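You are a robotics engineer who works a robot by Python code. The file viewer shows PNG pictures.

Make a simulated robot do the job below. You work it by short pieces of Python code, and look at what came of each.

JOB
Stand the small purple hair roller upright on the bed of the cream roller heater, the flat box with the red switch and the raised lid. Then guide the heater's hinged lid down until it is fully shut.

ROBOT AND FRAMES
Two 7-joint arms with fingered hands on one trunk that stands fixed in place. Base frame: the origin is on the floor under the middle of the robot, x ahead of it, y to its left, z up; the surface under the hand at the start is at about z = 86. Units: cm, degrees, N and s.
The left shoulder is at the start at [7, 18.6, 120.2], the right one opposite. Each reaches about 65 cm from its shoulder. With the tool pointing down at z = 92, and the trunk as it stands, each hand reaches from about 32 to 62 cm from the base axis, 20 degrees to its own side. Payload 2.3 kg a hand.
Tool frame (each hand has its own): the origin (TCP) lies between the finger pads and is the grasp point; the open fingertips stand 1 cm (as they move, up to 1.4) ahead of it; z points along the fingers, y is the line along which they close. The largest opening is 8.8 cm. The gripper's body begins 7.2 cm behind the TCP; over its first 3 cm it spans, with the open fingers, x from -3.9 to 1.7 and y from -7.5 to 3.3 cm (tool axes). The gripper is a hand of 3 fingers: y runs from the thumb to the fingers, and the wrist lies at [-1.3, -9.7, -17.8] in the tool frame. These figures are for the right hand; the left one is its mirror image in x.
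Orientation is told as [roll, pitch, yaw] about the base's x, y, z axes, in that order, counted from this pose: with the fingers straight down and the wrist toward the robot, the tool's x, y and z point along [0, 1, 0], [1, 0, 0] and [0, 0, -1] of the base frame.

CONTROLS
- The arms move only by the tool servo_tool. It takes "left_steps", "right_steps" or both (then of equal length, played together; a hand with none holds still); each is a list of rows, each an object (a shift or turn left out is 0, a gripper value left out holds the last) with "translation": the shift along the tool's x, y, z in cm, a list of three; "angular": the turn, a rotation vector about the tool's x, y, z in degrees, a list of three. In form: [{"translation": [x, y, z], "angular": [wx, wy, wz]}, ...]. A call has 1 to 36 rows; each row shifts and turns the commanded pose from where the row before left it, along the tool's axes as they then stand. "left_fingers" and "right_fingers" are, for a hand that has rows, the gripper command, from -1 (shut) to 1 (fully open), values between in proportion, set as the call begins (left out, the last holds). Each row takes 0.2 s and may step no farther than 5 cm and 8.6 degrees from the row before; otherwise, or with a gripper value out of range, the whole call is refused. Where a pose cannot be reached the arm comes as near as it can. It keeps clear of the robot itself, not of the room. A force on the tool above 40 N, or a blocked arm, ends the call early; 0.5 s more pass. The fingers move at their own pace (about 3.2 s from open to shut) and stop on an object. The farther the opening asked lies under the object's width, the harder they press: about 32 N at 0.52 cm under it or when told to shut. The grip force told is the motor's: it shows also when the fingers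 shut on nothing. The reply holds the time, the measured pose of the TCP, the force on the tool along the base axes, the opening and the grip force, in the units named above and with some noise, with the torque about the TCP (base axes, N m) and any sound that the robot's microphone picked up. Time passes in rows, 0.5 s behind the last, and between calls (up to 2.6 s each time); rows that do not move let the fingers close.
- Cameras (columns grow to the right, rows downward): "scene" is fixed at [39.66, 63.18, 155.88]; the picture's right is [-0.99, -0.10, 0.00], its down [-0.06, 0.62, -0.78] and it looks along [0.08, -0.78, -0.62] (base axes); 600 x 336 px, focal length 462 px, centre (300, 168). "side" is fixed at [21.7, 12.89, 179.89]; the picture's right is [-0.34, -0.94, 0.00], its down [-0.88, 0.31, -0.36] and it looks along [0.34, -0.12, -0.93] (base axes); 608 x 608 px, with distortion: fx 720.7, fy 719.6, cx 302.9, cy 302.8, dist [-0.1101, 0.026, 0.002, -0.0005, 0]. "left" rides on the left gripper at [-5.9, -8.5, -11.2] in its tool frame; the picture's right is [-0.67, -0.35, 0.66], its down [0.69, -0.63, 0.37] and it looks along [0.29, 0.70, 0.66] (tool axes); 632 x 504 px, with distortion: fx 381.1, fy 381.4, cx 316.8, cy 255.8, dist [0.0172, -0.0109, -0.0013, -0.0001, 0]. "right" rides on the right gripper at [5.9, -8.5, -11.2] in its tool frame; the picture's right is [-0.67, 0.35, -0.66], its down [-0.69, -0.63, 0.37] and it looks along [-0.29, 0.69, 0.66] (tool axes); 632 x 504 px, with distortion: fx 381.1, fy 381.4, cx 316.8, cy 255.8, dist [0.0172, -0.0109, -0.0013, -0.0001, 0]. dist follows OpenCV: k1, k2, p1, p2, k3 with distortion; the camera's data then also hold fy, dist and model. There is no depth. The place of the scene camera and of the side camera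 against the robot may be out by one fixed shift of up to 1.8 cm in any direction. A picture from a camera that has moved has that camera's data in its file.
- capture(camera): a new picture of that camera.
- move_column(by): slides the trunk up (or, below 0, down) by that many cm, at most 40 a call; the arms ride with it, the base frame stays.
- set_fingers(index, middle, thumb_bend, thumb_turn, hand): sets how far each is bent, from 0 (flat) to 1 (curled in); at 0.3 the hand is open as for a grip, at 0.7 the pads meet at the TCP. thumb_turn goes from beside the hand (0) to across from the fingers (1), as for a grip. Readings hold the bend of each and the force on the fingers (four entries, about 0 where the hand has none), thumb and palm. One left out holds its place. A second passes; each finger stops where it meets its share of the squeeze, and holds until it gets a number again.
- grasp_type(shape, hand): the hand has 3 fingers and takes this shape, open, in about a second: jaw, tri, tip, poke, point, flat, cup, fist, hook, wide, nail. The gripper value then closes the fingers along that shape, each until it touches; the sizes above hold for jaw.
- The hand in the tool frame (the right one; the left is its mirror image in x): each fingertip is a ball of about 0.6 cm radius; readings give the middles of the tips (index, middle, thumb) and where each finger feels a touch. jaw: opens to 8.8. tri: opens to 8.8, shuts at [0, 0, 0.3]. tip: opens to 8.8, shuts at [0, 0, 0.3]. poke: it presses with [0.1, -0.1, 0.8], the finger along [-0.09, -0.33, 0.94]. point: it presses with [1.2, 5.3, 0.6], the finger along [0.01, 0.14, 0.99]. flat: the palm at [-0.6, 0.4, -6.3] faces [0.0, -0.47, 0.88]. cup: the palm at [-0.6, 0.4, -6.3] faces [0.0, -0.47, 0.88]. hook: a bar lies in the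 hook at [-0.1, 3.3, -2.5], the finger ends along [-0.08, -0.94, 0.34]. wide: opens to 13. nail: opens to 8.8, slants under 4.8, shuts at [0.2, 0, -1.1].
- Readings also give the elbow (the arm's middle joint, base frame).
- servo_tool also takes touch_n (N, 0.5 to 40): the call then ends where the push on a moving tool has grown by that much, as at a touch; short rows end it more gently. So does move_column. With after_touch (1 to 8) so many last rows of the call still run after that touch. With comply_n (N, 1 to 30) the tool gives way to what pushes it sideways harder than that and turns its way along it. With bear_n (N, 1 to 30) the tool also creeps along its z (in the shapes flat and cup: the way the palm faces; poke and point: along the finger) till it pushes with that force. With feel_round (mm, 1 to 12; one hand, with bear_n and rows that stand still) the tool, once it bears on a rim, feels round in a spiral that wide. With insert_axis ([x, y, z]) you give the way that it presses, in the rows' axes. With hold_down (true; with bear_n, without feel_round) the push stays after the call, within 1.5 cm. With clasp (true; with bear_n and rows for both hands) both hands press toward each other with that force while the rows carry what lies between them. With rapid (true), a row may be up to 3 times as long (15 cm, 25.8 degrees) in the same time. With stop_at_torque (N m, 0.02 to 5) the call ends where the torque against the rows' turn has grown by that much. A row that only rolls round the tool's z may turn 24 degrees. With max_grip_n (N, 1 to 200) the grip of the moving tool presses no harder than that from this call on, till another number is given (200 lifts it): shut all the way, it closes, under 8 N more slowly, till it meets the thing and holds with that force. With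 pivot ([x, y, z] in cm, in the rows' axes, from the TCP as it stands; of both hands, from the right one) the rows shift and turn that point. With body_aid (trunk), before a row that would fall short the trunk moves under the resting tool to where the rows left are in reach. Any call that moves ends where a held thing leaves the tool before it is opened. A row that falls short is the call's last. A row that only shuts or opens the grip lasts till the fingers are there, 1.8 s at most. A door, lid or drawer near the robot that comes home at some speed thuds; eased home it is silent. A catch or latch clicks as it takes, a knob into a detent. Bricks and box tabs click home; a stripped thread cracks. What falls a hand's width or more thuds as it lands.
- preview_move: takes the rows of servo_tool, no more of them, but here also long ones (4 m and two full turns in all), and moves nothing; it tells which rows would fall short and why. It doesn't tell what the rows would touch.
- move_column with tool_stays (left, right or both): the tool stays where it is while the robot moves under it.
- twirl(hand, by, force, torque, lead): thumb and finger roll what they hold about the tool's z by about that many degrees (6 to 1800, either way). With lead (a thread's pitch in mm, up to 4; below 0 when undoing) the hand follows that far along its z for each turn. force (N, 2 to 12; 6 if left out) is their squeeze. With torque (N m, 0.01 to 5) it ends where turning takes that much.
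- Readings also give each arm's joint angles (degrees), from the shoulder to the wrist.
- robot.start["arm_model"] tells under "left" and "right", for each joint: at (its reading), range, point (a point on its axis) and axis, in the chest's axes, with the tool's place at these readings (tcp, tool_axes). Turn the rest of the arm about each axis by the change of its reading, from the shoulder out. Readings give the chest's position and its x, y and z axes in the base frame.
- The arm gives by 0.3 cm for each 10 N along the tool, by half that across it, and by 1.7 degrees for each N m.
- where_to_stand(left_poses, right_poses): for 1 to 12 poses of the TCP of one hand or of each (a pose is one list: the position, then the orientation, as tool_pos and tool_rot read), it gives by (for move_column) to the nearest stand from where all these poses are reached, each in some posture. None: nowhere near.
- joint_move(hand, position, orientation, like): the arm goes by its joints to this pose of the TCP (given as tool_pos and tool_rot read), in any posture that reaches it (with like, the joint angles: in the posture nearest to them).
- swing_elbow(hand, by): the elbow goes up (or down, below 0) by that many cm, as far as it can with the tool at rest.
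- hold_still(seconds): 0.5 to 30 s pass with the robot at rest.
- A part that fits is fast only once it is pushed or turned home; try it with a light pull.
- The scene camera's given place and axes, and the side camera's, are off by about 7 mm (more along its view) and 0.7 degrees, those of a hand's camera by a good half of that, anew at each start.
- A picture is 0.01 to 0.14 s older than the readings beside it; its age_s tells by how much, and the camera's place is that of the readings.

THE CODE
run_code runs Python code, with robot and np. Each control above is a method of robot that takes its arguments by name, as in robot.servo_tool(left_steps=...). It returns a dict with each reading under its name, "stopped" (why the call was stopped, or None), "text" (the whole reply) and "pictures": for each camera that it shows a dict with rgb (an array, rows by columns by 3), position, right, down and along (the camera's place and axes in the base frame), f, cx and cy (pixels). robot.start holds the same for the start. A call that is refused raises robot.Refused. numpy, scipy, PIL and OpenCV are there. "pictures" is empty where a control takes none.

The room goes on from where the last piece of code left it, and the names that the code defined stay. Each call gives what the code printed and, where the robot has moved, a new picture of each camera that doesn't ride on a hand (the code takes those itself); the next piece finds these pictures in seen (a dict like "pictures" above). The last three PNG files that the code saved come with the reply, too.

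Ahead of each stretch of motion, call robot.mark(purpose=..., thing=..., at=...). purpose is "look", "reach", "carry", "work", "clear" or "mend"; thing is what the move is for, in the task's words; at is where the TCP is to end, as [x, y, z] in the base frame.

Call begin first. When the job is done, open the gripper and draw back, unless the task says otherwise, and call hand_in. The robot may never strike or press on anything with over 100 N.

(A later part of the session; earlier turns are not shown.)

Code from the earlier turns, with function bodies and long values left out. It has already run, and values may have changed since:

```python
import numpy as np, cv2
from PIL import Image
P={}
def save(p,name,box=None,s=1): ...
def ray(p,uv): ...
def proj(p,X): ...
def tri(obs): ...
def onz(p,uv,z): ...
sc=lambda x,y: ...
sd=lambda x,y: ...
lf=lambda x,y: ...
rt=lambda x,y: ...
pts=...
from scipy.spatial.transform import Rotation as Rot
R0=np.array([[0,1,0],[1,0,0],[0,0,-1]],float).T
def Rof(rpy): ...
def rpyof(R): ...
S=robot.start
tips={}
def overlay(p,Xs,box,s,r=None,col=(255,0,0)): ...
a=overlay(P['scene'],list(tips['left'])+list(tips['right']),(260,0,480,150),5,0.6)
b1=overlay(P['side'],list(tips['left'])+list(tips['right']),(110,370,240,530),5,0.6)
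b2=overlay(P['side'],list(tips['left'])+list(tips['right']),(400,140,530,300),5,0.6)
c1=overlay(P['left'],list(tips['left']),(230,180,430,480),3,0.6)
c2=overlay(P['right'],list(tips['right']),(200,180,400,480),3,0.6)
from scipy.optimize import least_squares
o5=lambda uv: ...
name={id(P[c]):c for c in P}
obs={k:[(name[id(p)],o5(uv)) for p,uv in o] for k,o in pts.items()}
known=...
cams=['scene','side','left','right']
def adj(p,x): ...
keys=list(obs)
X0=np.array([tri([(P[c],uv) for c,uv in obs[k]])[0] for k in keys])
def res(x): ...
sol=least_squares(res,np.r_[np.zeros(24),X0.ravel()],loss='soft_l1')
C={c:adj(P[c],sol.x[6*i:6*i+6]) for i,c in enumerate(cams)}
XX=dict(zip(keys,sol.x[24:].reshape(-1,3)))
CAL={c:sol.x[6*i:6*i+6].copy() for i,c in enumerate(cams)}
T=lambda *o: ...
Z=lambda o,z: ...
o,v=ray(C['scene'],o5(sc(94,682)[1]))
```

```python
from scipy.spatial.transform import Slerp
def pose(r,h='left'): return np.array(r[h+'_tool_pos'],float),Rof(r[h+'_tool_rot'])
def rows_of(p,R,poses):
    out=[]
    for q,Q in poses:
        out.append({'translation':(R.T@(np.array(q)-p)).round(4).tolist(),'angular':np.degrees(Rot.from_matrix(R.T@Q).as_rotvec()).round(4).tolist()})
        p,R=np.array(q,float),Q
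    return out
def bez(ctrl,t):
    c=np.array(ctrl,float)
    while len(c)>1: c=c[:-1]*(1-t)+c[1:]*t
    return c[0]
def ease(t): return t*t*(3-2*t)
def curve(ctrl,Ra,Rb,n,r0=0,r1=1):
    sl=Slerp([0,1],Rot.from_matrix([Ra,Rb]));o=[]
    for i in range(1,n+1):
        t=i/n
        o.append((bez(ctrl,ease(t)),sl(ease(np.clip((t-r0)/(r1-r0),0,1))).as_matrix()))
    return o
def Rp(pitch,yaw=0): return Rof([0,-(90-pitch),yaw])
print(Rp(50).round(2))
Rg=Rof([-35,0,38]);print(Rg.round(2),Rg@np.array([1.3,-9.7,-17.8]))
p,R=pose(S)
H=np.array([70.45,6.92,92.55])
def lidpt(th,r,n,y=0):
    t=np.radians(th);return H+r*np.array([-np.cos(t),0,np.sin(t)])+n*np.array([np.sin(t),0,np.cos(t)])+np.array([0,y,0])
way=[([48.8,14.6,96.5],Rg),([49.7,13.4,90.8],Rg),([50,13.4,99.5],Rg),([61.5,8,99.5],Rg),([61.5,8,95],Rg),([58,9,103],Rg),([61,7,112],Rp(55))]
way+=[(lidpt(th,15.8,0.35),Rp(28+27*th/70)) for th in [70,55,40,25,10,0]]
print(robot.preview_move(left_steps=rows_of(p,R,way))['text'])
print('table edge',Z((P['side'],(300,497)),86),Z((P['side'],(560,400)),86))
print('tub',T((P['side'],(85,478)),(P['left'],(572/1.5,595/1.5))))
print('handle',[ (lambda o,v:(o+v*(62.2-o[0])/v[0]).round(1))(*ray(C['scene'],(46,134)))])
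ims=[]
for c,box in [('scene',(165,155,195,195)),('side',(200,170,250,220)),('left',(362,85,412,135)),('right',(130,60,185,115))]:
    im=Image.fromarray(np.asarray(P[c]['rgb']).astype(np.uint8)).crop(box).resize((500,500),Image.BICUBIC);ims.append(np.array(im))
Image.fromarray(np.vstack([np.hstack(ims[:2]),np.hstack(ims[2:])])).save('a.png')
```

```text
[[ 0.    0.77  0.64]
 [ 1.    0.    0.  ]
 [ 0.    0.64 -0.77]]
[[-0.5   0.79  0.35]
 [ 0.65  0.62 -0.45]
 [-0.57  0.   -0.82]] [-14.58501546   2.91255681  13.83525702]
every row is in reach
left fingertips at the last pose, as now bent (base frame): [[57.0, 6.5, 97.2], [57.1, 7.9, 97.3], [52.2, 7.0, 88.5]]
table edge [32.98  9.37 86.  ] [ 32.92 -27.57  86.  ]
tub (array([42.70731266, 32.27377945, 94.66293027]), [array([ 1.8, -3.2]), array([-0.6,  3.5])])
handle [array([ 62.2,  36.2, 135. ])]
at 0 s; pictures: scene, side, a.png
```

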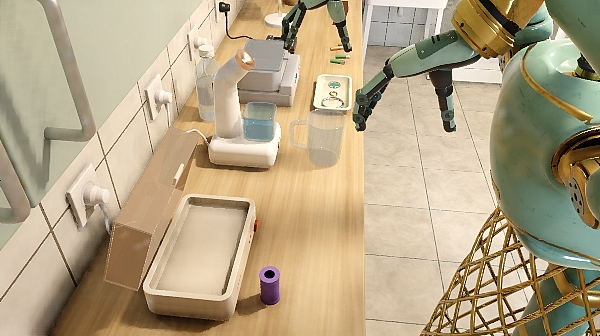

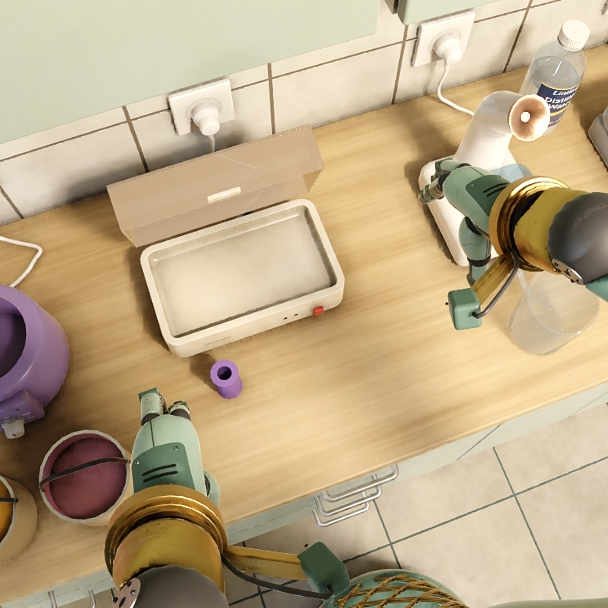

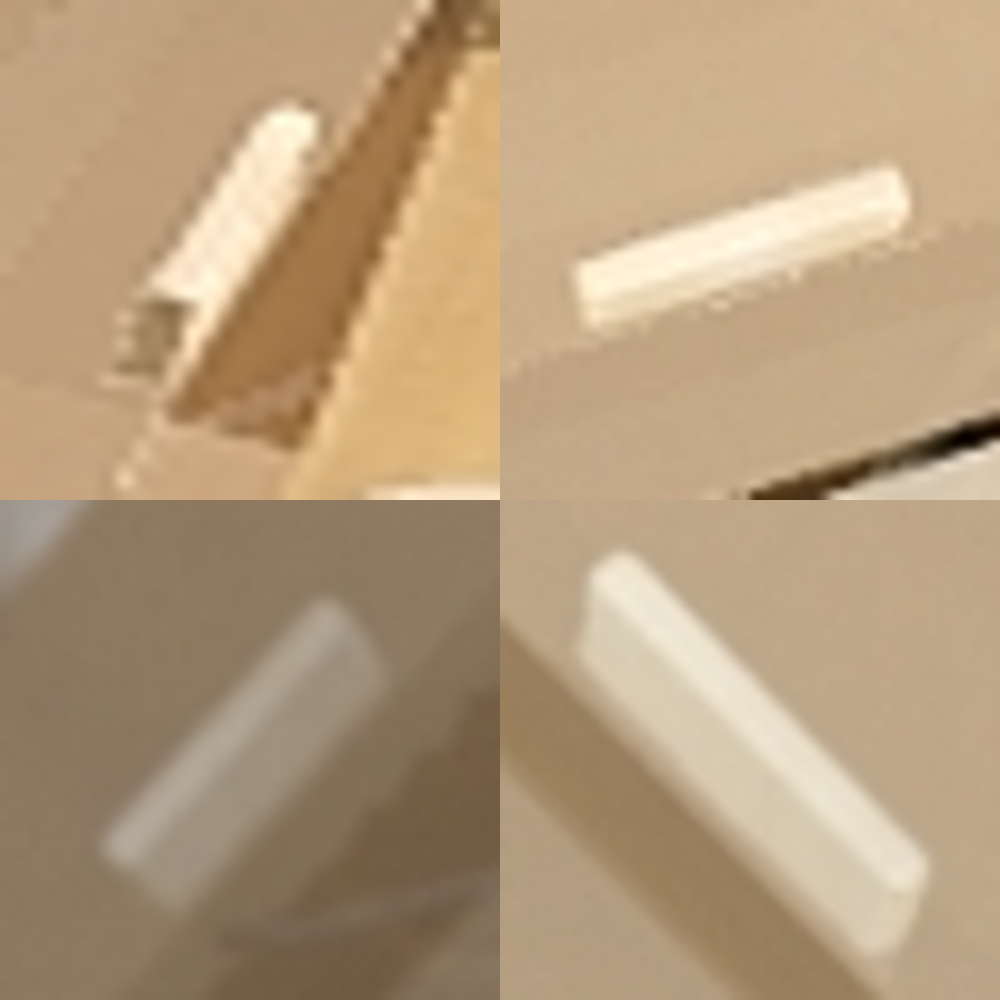

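```python
def brief(r):
    print({k:r[k] for k in r if k.startswith('left_') or k in('stopped','time_s','chest position')})
    print([l for l in r['text'].split('\n') if not l.startswith(('left_','right_','chest','trunk','time_s'))])
def cap(c): return adj(robot.capture(camera=c)['pictures'][c],CAL[c])
RL0=Rof(S['left_tool_rot'])
calL=np.r_[RL0.T@CAL['left'][:3],RL0.T@CAL['left'][3:]]
def capL(r):
    R=pose(r)[1]
    return adj(robot.capture(camera='left')['pictures']['left'],np.r_[R@calL[:3],R@calL[3:]])
pre=np.array([49.2,14.1,95.6])
path=curve([p,[42,17,118],[48,15.3,104],pre],R,Rg,15,0,0.9)
rows=rows_of(p,R,path)
print(max(np.linalg.norm(x['translation']) for x in rows),max(np.linalg.norm(x['angular']) for x in rows))
robot.mark(purpose='reach',thing='small purple hair roller',at=[49.7,13.4,90.8])
r=robot.servo_tool(left_steps=rows,left_fingers=0.45)
brief(r)
L=capL(r);sn=cap('scene');si=cap('side')
pp,RR=pose(r);tp=pp+np.array(r['left_fingertips'])@RR.T
Image.fromarray(overlay(L,[XX['roller_top'],[49.75,13.3,86]]+list(tp),(0,0,632,504),2)).save('a.png')
Image.fromarray(overlay(sn,[XX['roller_top']]+list(tp),(200,180,360,320),6)).save('b.png')
```

```text
3.8063068754371345 5.658297419719116
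{'stopped': None, 'time_s': 4.0, 'left_tool_pos': [48.91, 14.33, 95.79], 'left_tool_rot': [-34.8, 0.0, 38.1], 'left_force': [-0.1, 0.1, -0.2], 'left_moment': [-0.03, 0.04, 0.0], 'left_gripper_width': 6.53, 'left_finger_force': 0.0, 'left_shape': 'jaw', 'left_bend': [0.41, 0.41, 0.4, 0.99], 'left_finger forces': [0.1, 0.0, 0.0, 0.1, 0.0, 0.0], 'left_fingertips': [[-0.54, 3.91, 0.3], [0.92, 3.85, 0.26], [-0.02, -3.89, 0.25]], 'left_joint angles': [95.0, 43.7, 56.1, 110.5, 23.4, 55.7, -29.0], 'left_elbow': [24.8, 33.02, 120.69], 'chest position': [0.58, 0.17, 120.21]}
["left joints allow a turn about the tool's z of: [60.0, -130.0]"]
at 4 s; pictures: scene, side, a.png, b.png
```

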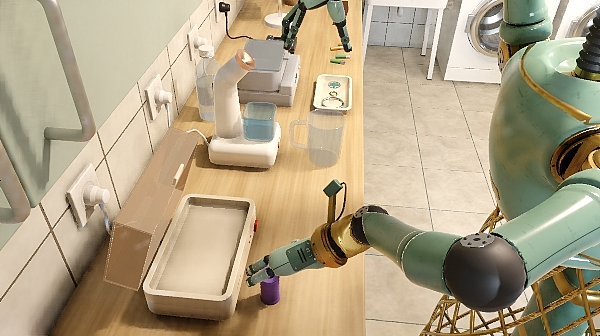

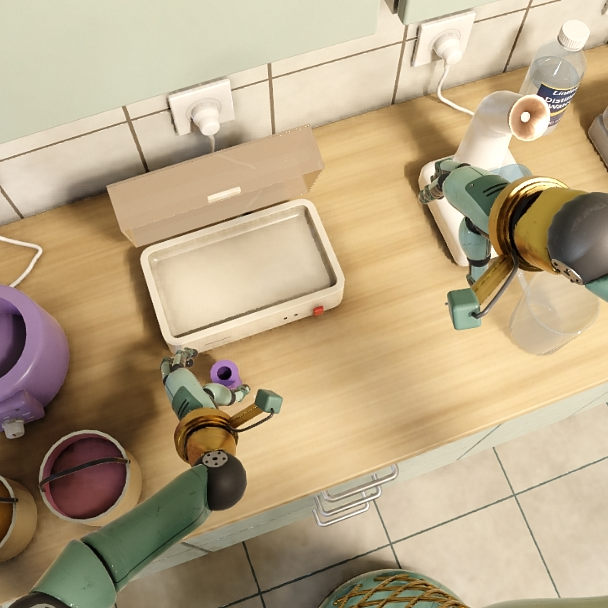

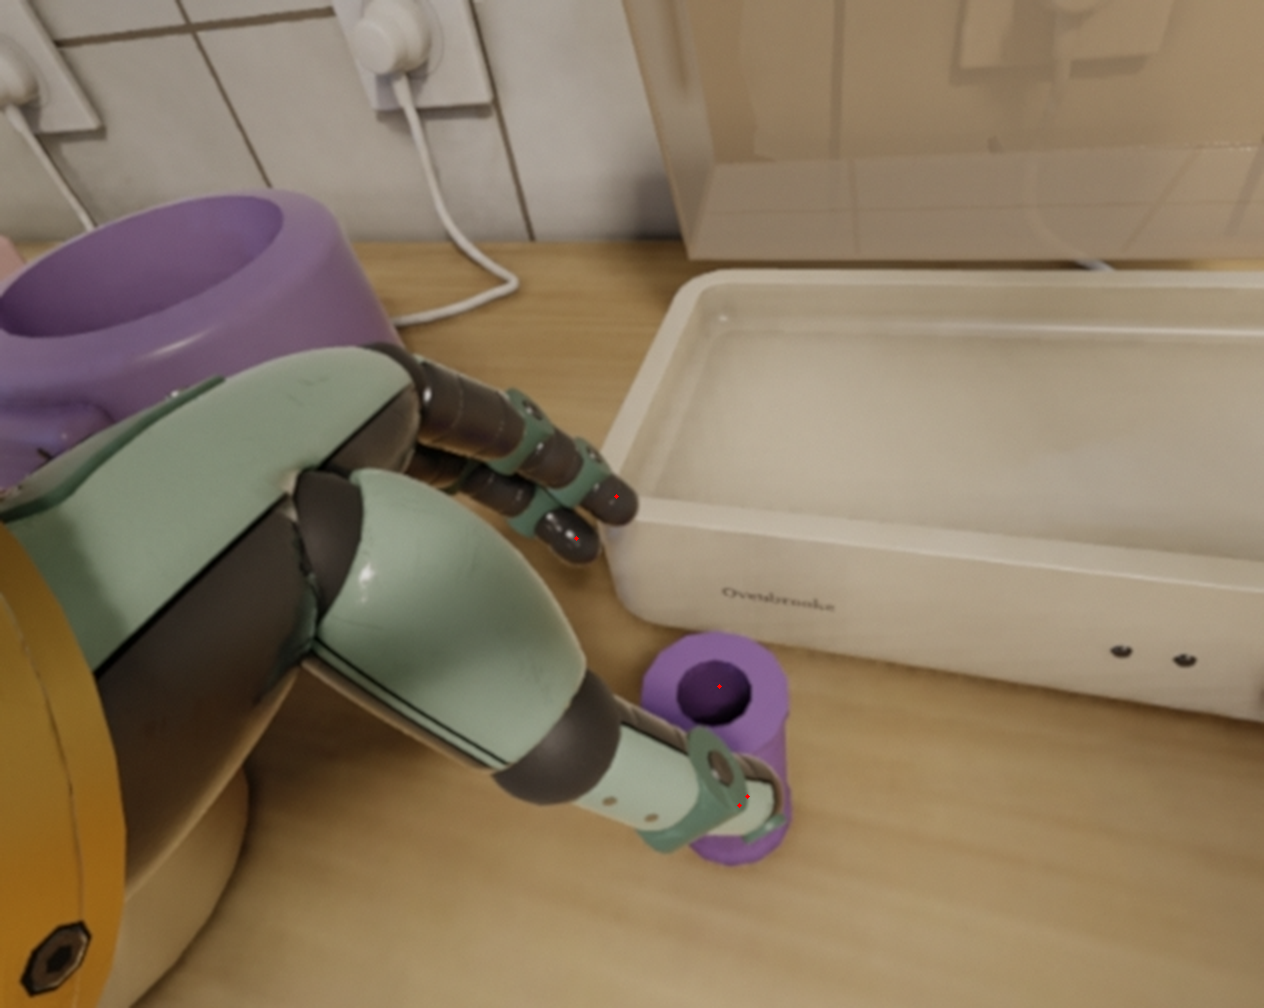

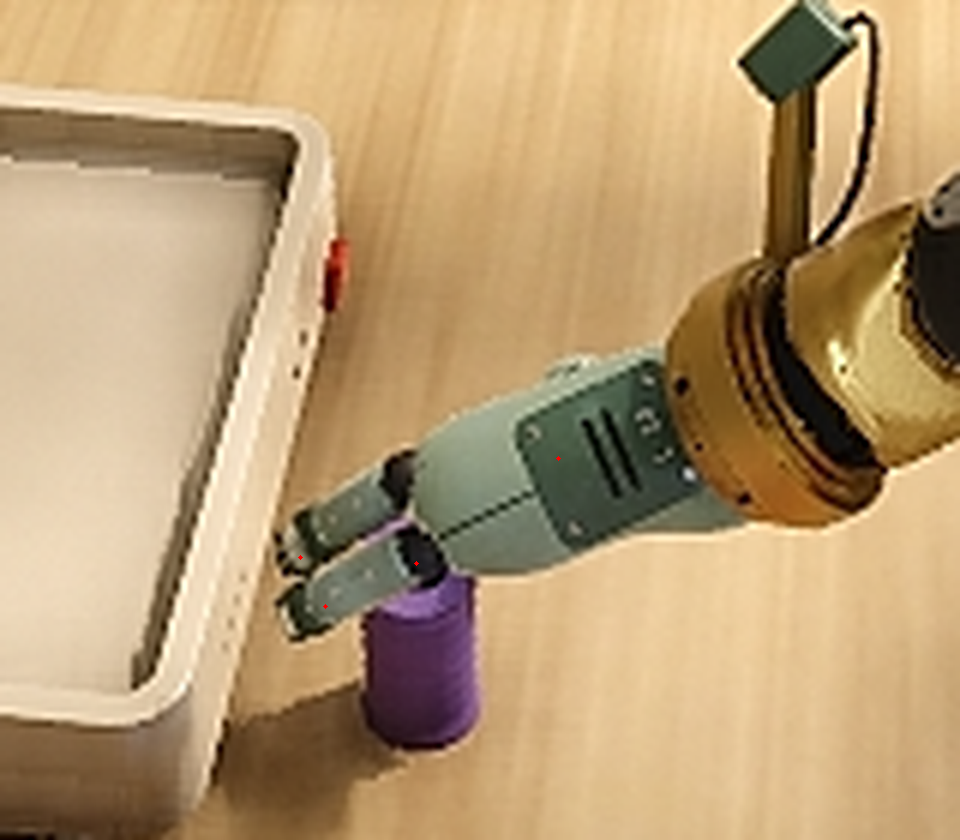

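```python
L1=L
print(onz(L,o5((714/2,692/2)),92.47), proj(L,XX['led1'])*2+1,proj(L,XX['led2'])*2+1,proj(L,XX['lid_hinge_L'])*2+1)
Xr,e=tri([(L,o5((714/2,692/2)))]*2+[(C[c],uv) for c,uv in obs['roller_top']]);print(Xr,e)
p,R=pose(r)
g=np.array([Xr[0],Xr[1],90.4])-Rg@np.array([0.1,0,0.3]);print(g)
rows=rows_of(p,R,curve([p,g+[0,0,2.5],g],R,Rg,5))
r=robot.servo_tool(left_steps=rows);brief(r)
if r['stopped'] is None:
    r=robot.servo_tool(left_steps=[{}]*4,left_fingers=-1,max_grip_n=8);brief(r)
L=capL(r);sn=cap('scene');si=cap('side')
save(L,'a.png',None,2);save(sn,'b.png',(200,180,360,320),6);save(si,'c.png',(150,310,290,450),6)
```

```text
[49.59281288 13.49664098 92.47      ] [[1130.95447834  646.88857968]] [[1194.13669502  656.25544598]] [[694.26256222 255.21148508]]
[49.70172804 13.4443992  92.46782698] [array([ 1.6, -1.8]), array([ 1.6, -1.8]), array([0.3, 0.2]), array([-0.4,  0.7]), array([0.2, 0.6])]
[49.64622141 13.51544446 90.70310326]
{'stopped': None, 'time_s': 5.4, 'left_tool_pos': [49.8, 13.36, 90.66], 'left_tool_rot': [-34.8, -0.1, 38.1], 'left_force': [-0.3, 0.9, -0.2], 'left_moment': [0.01, -0.01, -0.03], 'left_gripper_width': 6.53, 'left_finger_force': 0.1, 'left_shape': 'jaw', 'left_bend': [0.41, 0.41, 0.4, 0.99], 'left_finger forces': [0.0, 0.1, 0.0, 0.1, 0.1, 0.0], 'left_fingertips': [[-0.54, 3.91, 0.3], [0.92, 3.85, 0.26], [-0.02, -3.89, 0.25]], 'left_joint angles': [84.9, 37.8, 57.0, 100.2, 16.0, 53.1, -24.1], 'left_elbow': [26.12, 31.23, 117.04], 'chest position': [0.51, 0.25, 120.06]}
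["left joints allow a turn about the tool's z of: [50.0, -110.0]"]
{'stopped': None, 'time_s': 8.2, 'left_tool_pos': [49.8, 13.37, 90.68], 'left_tool_rot': [-34.8, -0.1, 38.1], 'left_force': [0.2, 0.3, 0.1], 'left_mean force': [0.03, -0.14, 0.06], 'left_moment': [0.04, 0.04, 0.05], 'left_gripper_width': 2.41, 'left_finger_force': 7.5, 'left_shape': 'jaw', 'left_bend': [0.61, 0.6, 0.56, 1.0], 'left_finger forces': [4.2, 3.7, 0.0, 0.1, 8.0, 0.0], 'left_fingertips': [[-0.49, 1.56, 0.35], [0.88, 1.64, 0.31], [0.1, -2.32, 0.26]], 'left_touch': [[-0.41, 1.19, 0.24], [0.9, 1.34, 0.3], [-0.06, -1.9, 0.18]], 'left_joint angles': [84.9, 37.8, 57.0, 100.2, 16.0, 53.2, -24.1], 'left_elbow': [26.12, 31.23, 117.04], 'chest position': [0.51, 0.25, 120.06]}
["left joints allow a turn about the tool's z of: [50.0, -110.0]"]
at 8 s; pictures: scene, side, a.png, b.png, c.png
```

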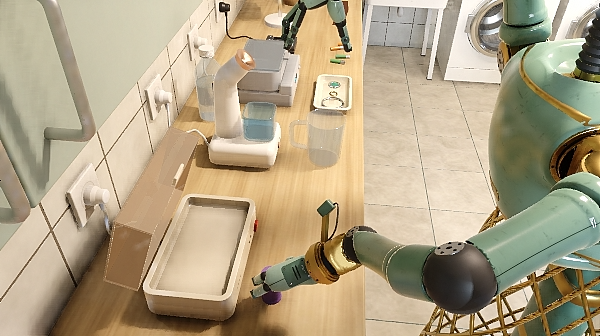

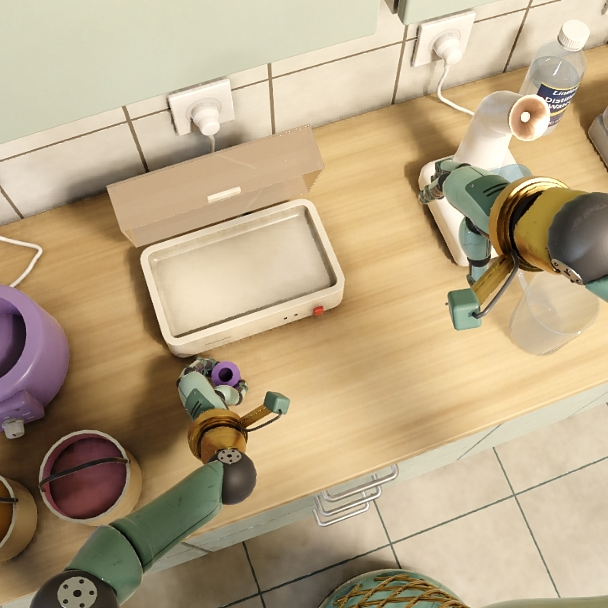

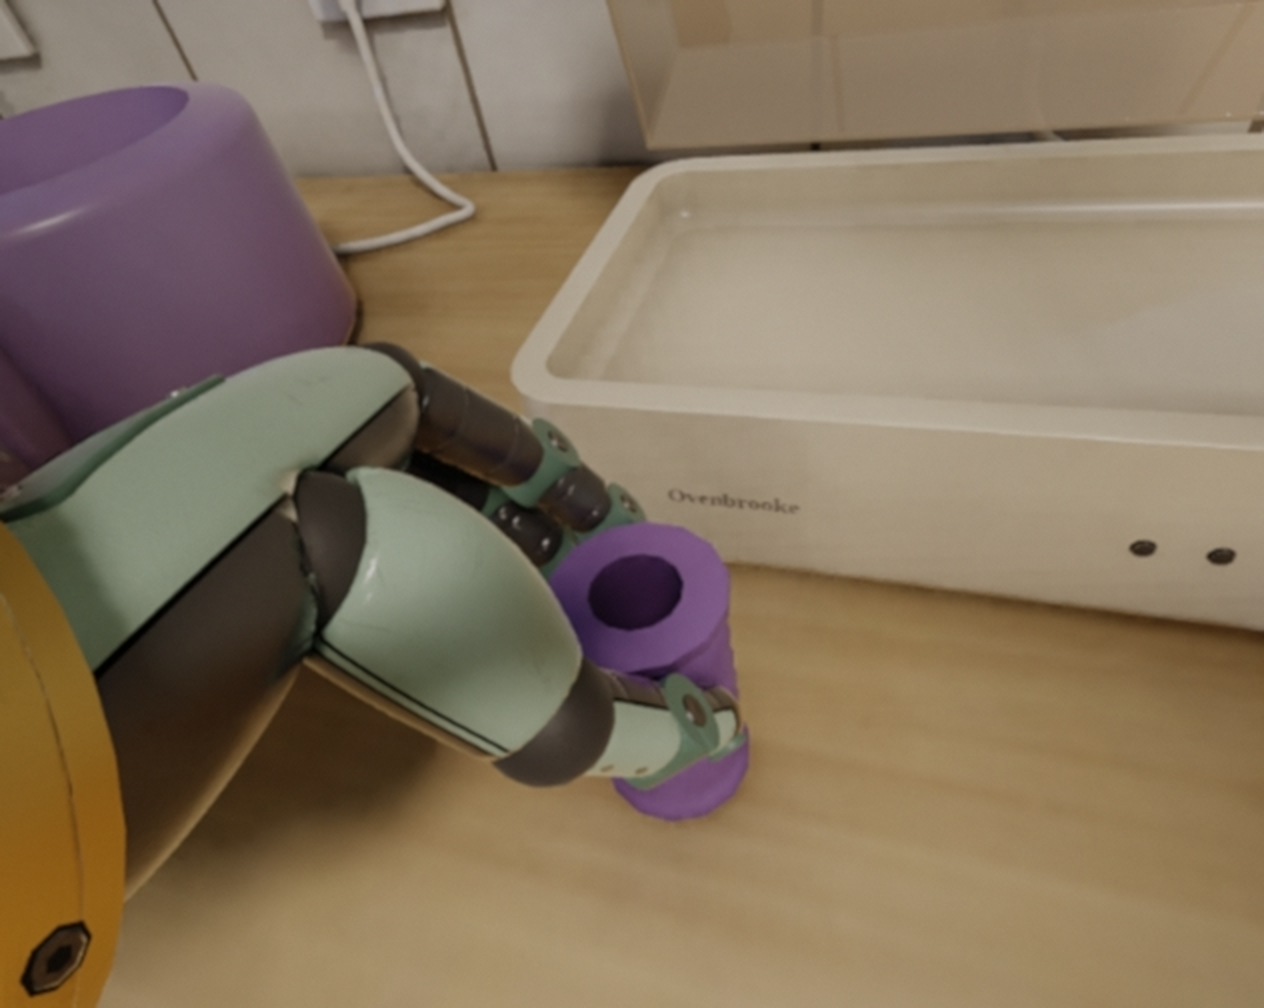

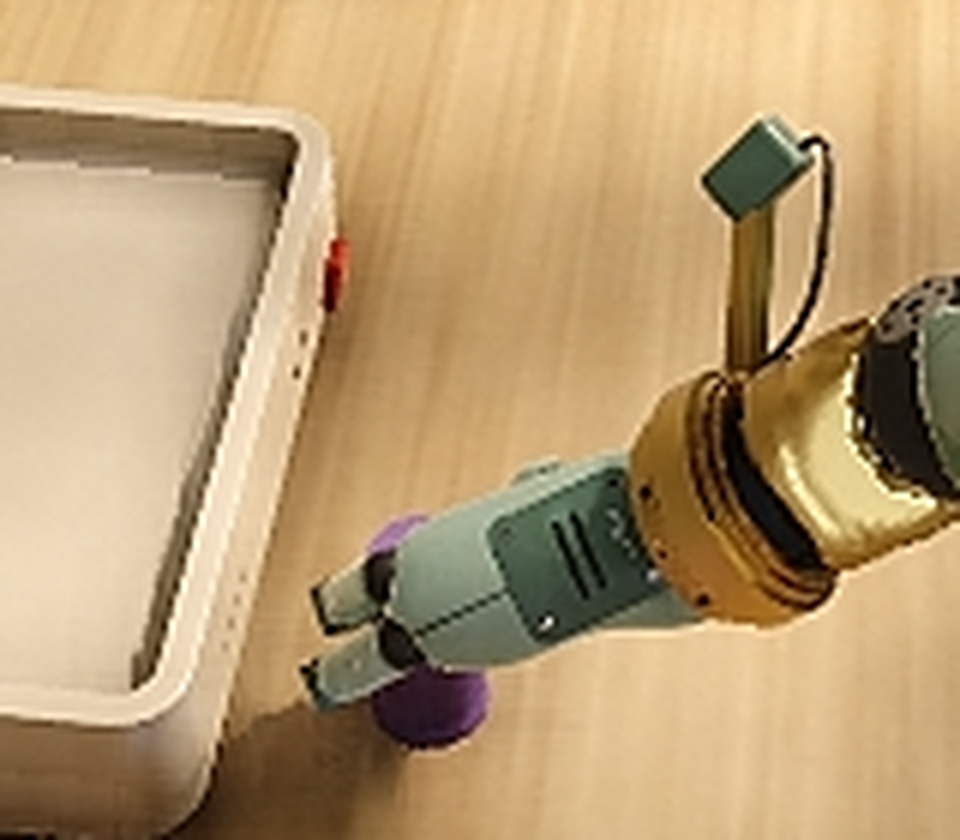

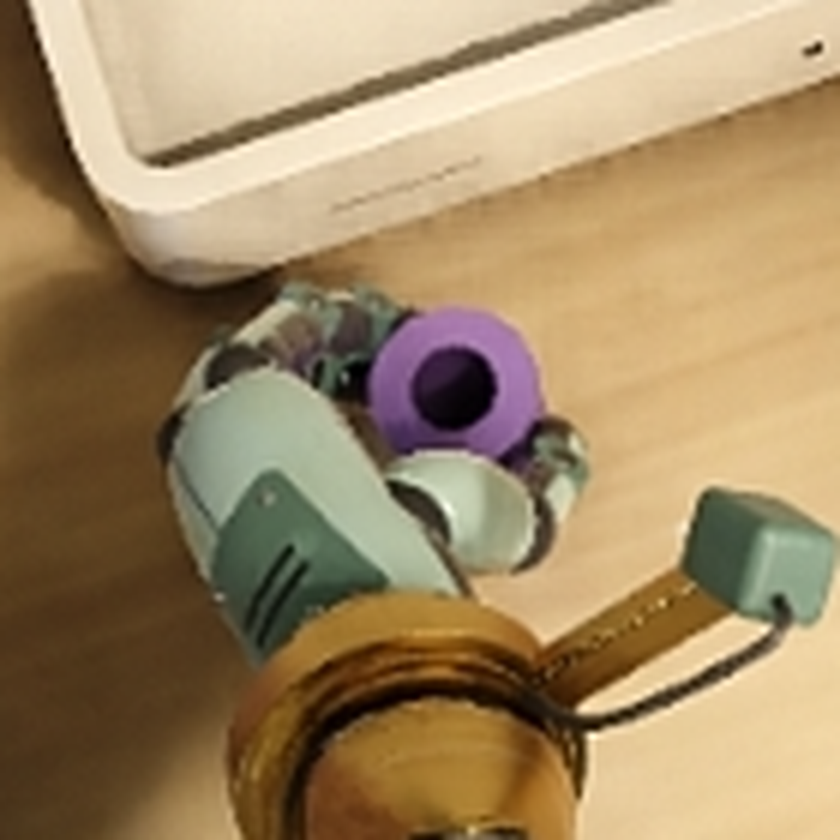

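```python
L2=L; r_grip=r
p,R=pose(r)
end=np.array([62.0,8.0,96.6])
path=curve([p,p+[-0.5,0,10],[53,12,102],[62,8,102.5],end],R,R,14)
print(np.array([q for q,_ in path]).round(1))
rows=rows_of(p,R,path)
print(robot.preview_move(left_steps=rows)['text'])
robot.mark(purpose='carry',thing='small purple hair roller',at=[62,8,95])
r=robot.servo_tool(left_steps=rows);brief(r)
L=capL(r);sn=cap('scene');si=cap('side')
save(L,'a.png',None,2);save(sn,'b.png',(130,160,290,320),6);save(si,'c.png',(140,170,350,380),4)
```

```text
[[ 49.8  13.4  91.3]
 [ 49.8  13.3  92.7]
 [ 49.9  13.2  94.7]
 [ 50.4  13.   96.8]
 [ 51.4  12.6  98.6]
 [ 52.8  12.  100. ]
 [ 54.7  11.2 100.8]
 [ 56.8  10.3 101. ]
 [ 58.7   9.4 100.7]
 [ 60.3   8.7  99.9]
 [ 61.3   8.3  98.9]
 [ 61.8   8.1  97.8]
 [ 62.    8.   96.9]
 [ 62.    8.   96.6]]
every row is in reach
left fingertips at the last pose, as now bent (base frame): [[63.6, 8.4, 96.7], [62.9, 9.5, 95.9], [60.2, 6.4, 96.4]]
{'stopped': None, 'time_s': 12.0, 'left_tool_pos': [62.07, 7.94, 96.62], 'left_tool_rot': [-35.0, -0.2, 38.0], 'left_force': [-0.1, 0.9, 0.0], 'left_moment': [-0.01, 0.01, -0.05], 'left_gripper_width': 2.4, 'left_finger_force': 8.3, 'left_shape': 'jaw', 'left_bend': [0.61, 0.6, 0.56, 1.0], 'left_finger forces': [4.1, 3.3, 0.0, 0.1, 8.0, 0.1], 'left_fingertips': [[-0.61, 1.52, 0.27], [0.92, 1.71, 0.37], [-0.03, -2.25, 0.3]], 'left_touch': [[-0.53, 1.18, 0.24], [0.94, 1.36, 0.4], [0.02, -1.91, 0.17]], 'left_joint angles': [88.3, 10.9, 61.6, 51.3, 55.2, 36.2, -57.6], 'left_elbow': [29.6, 20.78, 118.18], 'chest position': [0.73, 0.07, 120.11]}
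["left joints allow a turn about the tool's z of: [70.0, -20.0]"]
at 12 s; pictures: scene, side, a.png, b.png, c.png
```

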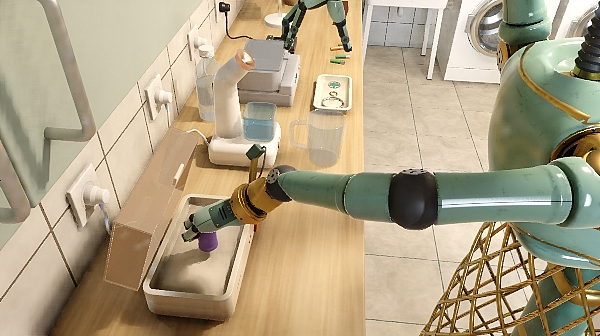

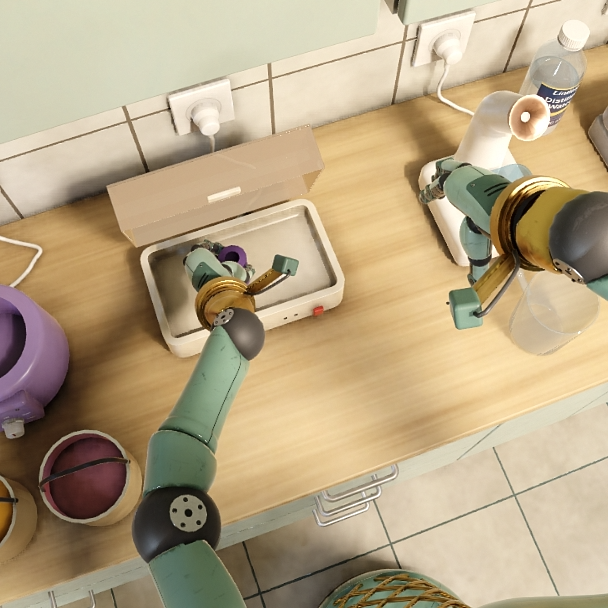

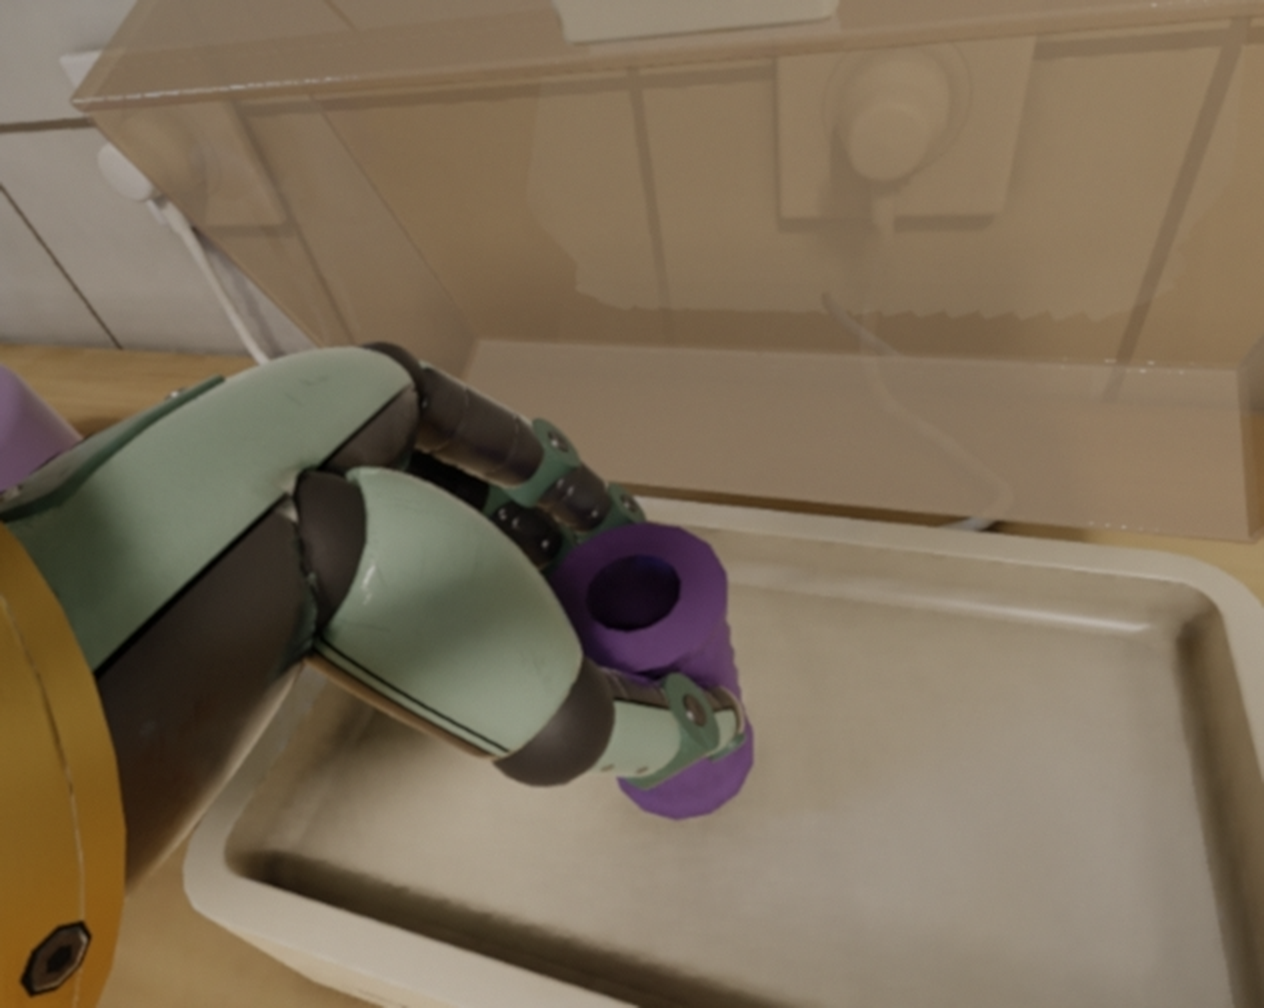

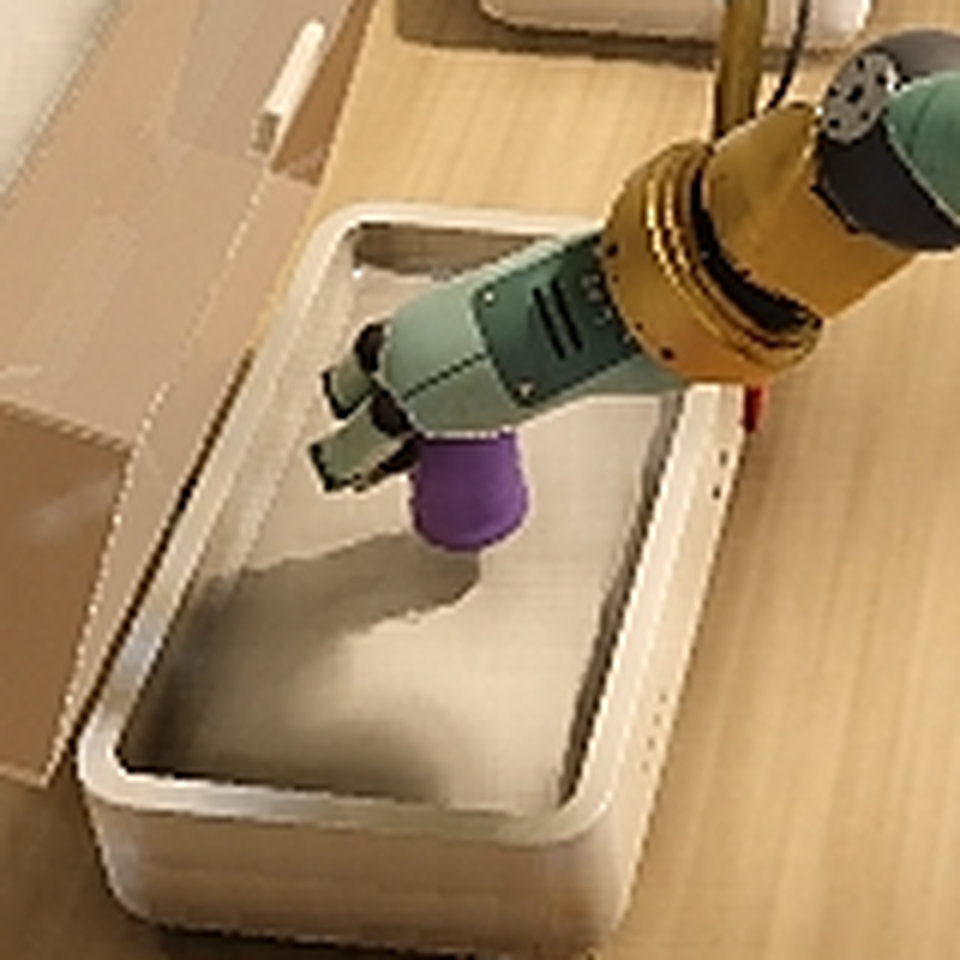

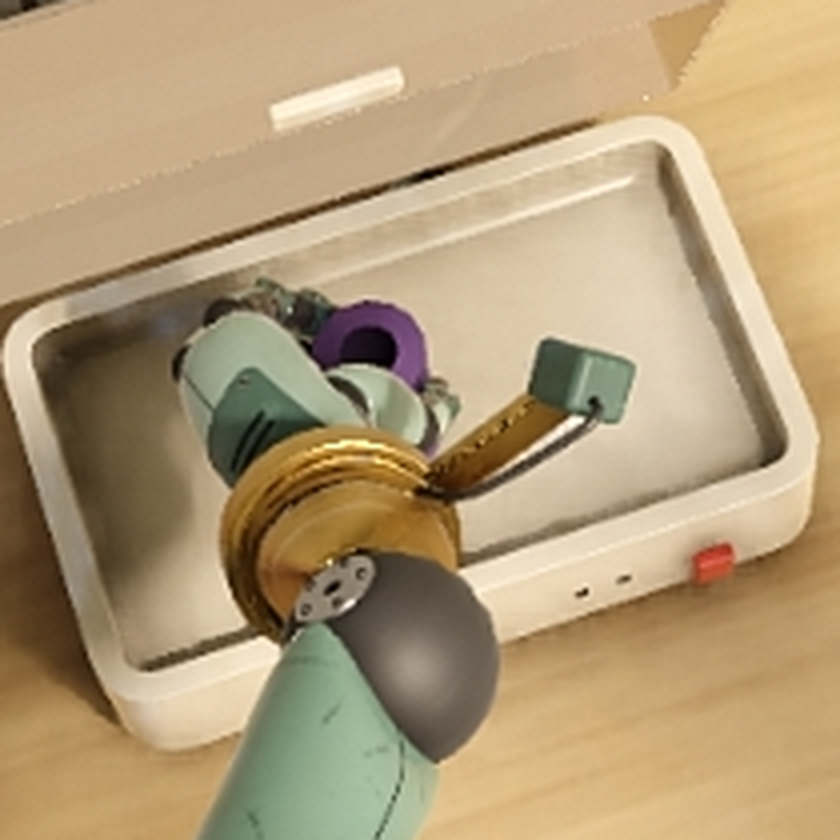

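```python
L3=L
def circ(c,ax,rad,n=40):
    ax=np.array(ax,float)/np.linalg.norm(ax);u=np.cross(ax,[0,1,0]);u/=np.linalg.norm(u);v=np.cross(ax,u)
    return [np.array(c)+rad*(np.cos(a)*u+np.sin(a)*v) for a in np.linspace(0,2*np.pi,n,endpoint=False)]
t,e=tri([(L,o5((633/2,592/2))),(si,o5((140+369/4,170+353/4)))]);print(t,e)
b,e=tri([(L,o5((683/2,753/2))),(sn,o5((130+469/6,160+506/6)))]);print(b,e)
print('hand only: standing', onz(L1,o5((714/2,692/2)),92.47),onz(L1,o5((736/2,811/2)),86))
print('hand only: now', onz(L,o5((633/2,592/2)),98.45),onz(L,o5((683/2,753/2)),91.98))
t2=onz(L,o5((633/2,592/2)),98.45);b2=onz(L,o5((683/2,753/2)),91.98)
i1=overlay(L,circ(t2,t2-b2,1.7)+circ(b2,t2-b2,1.7),(260,250,400,420),5)
t1=onz(L1,o5((714/2,692/2)),92.47);b1=t1-[0,0,6.47]
i2=overlay(L1,circ(t1,[0,0,1],1.7)+circ(b1,[0,0,1],1.7),(290,290,430,460),5)
Image.fromarray(np.hstack([i1,i2])).save('a.png')
```

```text
[61.72224954  7.95356539 98.25559798] [array([-0.3,  0.5]), array([ 0. , -0.1])]
[61.85139986  7.68886805 92.02427376] [array([ 0.4, -1.3]), array([0.3, 0.1])]
hand only: standing [49.59281288 13.49664098 92.47      ] [49.55519805 13.36702578 86.        ]
hand only: now [61.60388951  7.8701841  98.45      ] [61.80139982  7.69992906 91.98      ]
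at 12 s; pictures: a.png
```

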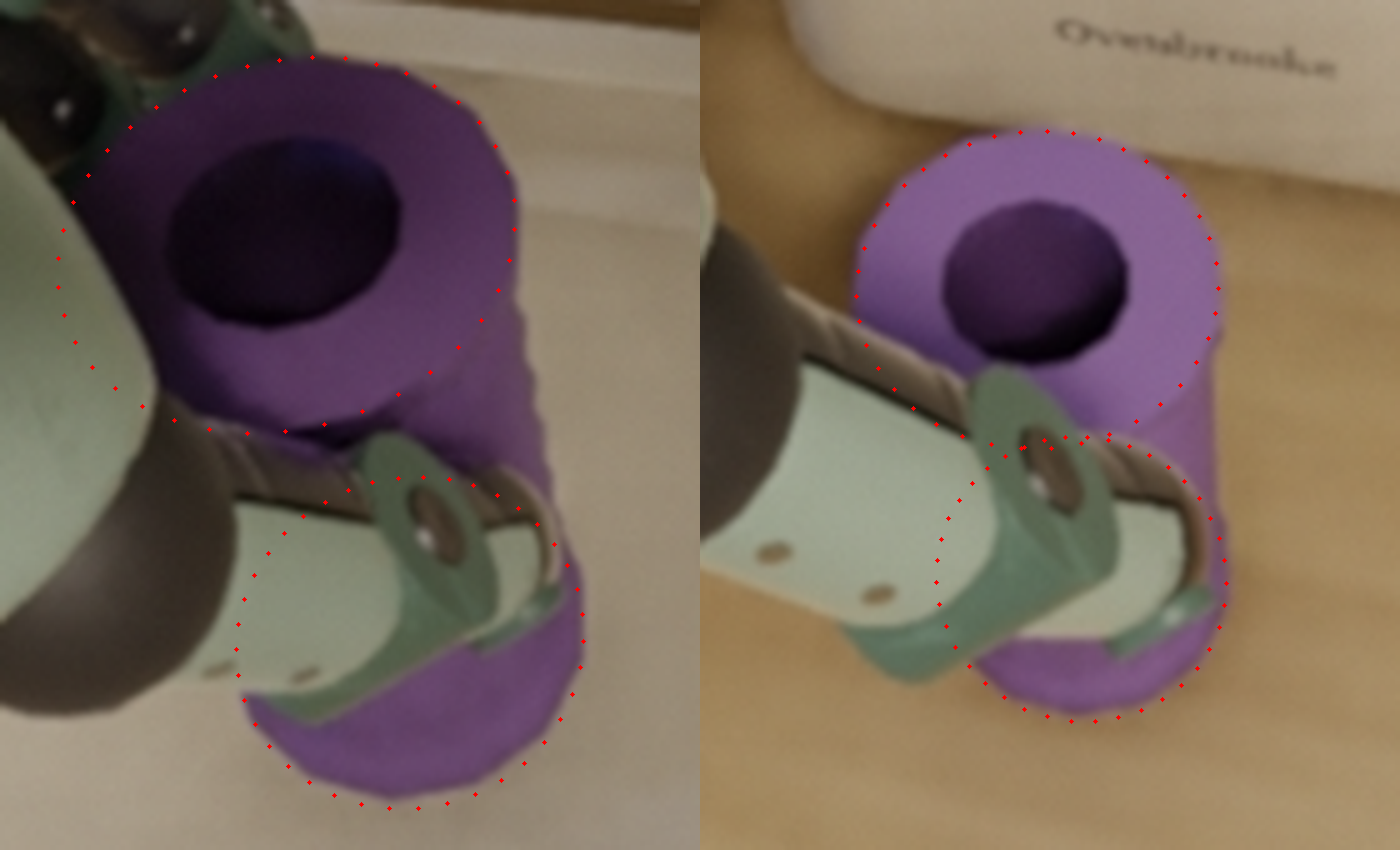

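```python
p,R=pose(r)
rows=rows_of(p,R,[(p+[0,0,-d],R) for d in [0.4,0.8,1.1,1.35,1.6,1.85,2.1,2.35,2.6,2.85]])
r=robot.servo_tool(left_steps=rows,touch_n=2.5);brief(r)
L=capL(r);sn=cap('scene');si=cap('side')
save(L,'a.png',None,2);save(sn,'b.png',(130,160,290,320),6)
```

```text
{'stopped': "stopped in row 9 (left hand): the force on the tool changed by as much as was asked; the commanded pose now lies on the row's line, as far along as the tool got", 'time_s': 14.2, 'left_tool_pos': [61.95, 7.88, 94.62], 'left_tool_rot': [-34.9, -0.1, 38.0], 'left_force': [-0.8, 0.0, 0.6], 'left_moment': [0.01, -0.04, 0.01], 'left_gripper_width': 2.4, 'left_finger_force': 8.1, 'left_shape': 'jaw', 'left_bend': [0.61, 0.6, 0.56, 1.0], 'left_finger forces': [4.3, 3.6, 0.0, 0.0, 8.4, 0.0], 'left_fingertips': [[-0.61, 1.52, 0.27], [0.86, 1.69, 0.35], [-0.03, -2.25, 0.3]], 'left_touch': [[-0.35, 1.2, 0.15], [0.85, 1.22, 0.38], [-0.09, -1.91, 0.24]], 'left_joint angles': [84.9, 9.1, 60.8, 47.0, 53.8, 33.7, -56.8], 'left_elbow': [30.06, 20.48, 116.83], 'chest position': [0.71, 0.05, 120.11]}
["left joints allow a turn about the tool's z of: [60.0, -20.0]", "stopped in row 9 (left hand): the force on the tool changed by as much as was asked; the commanded pose now lies on the row's line, as far along as the tool got"]
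at 14 s; pictures: scene, side, a.png, b.png
```

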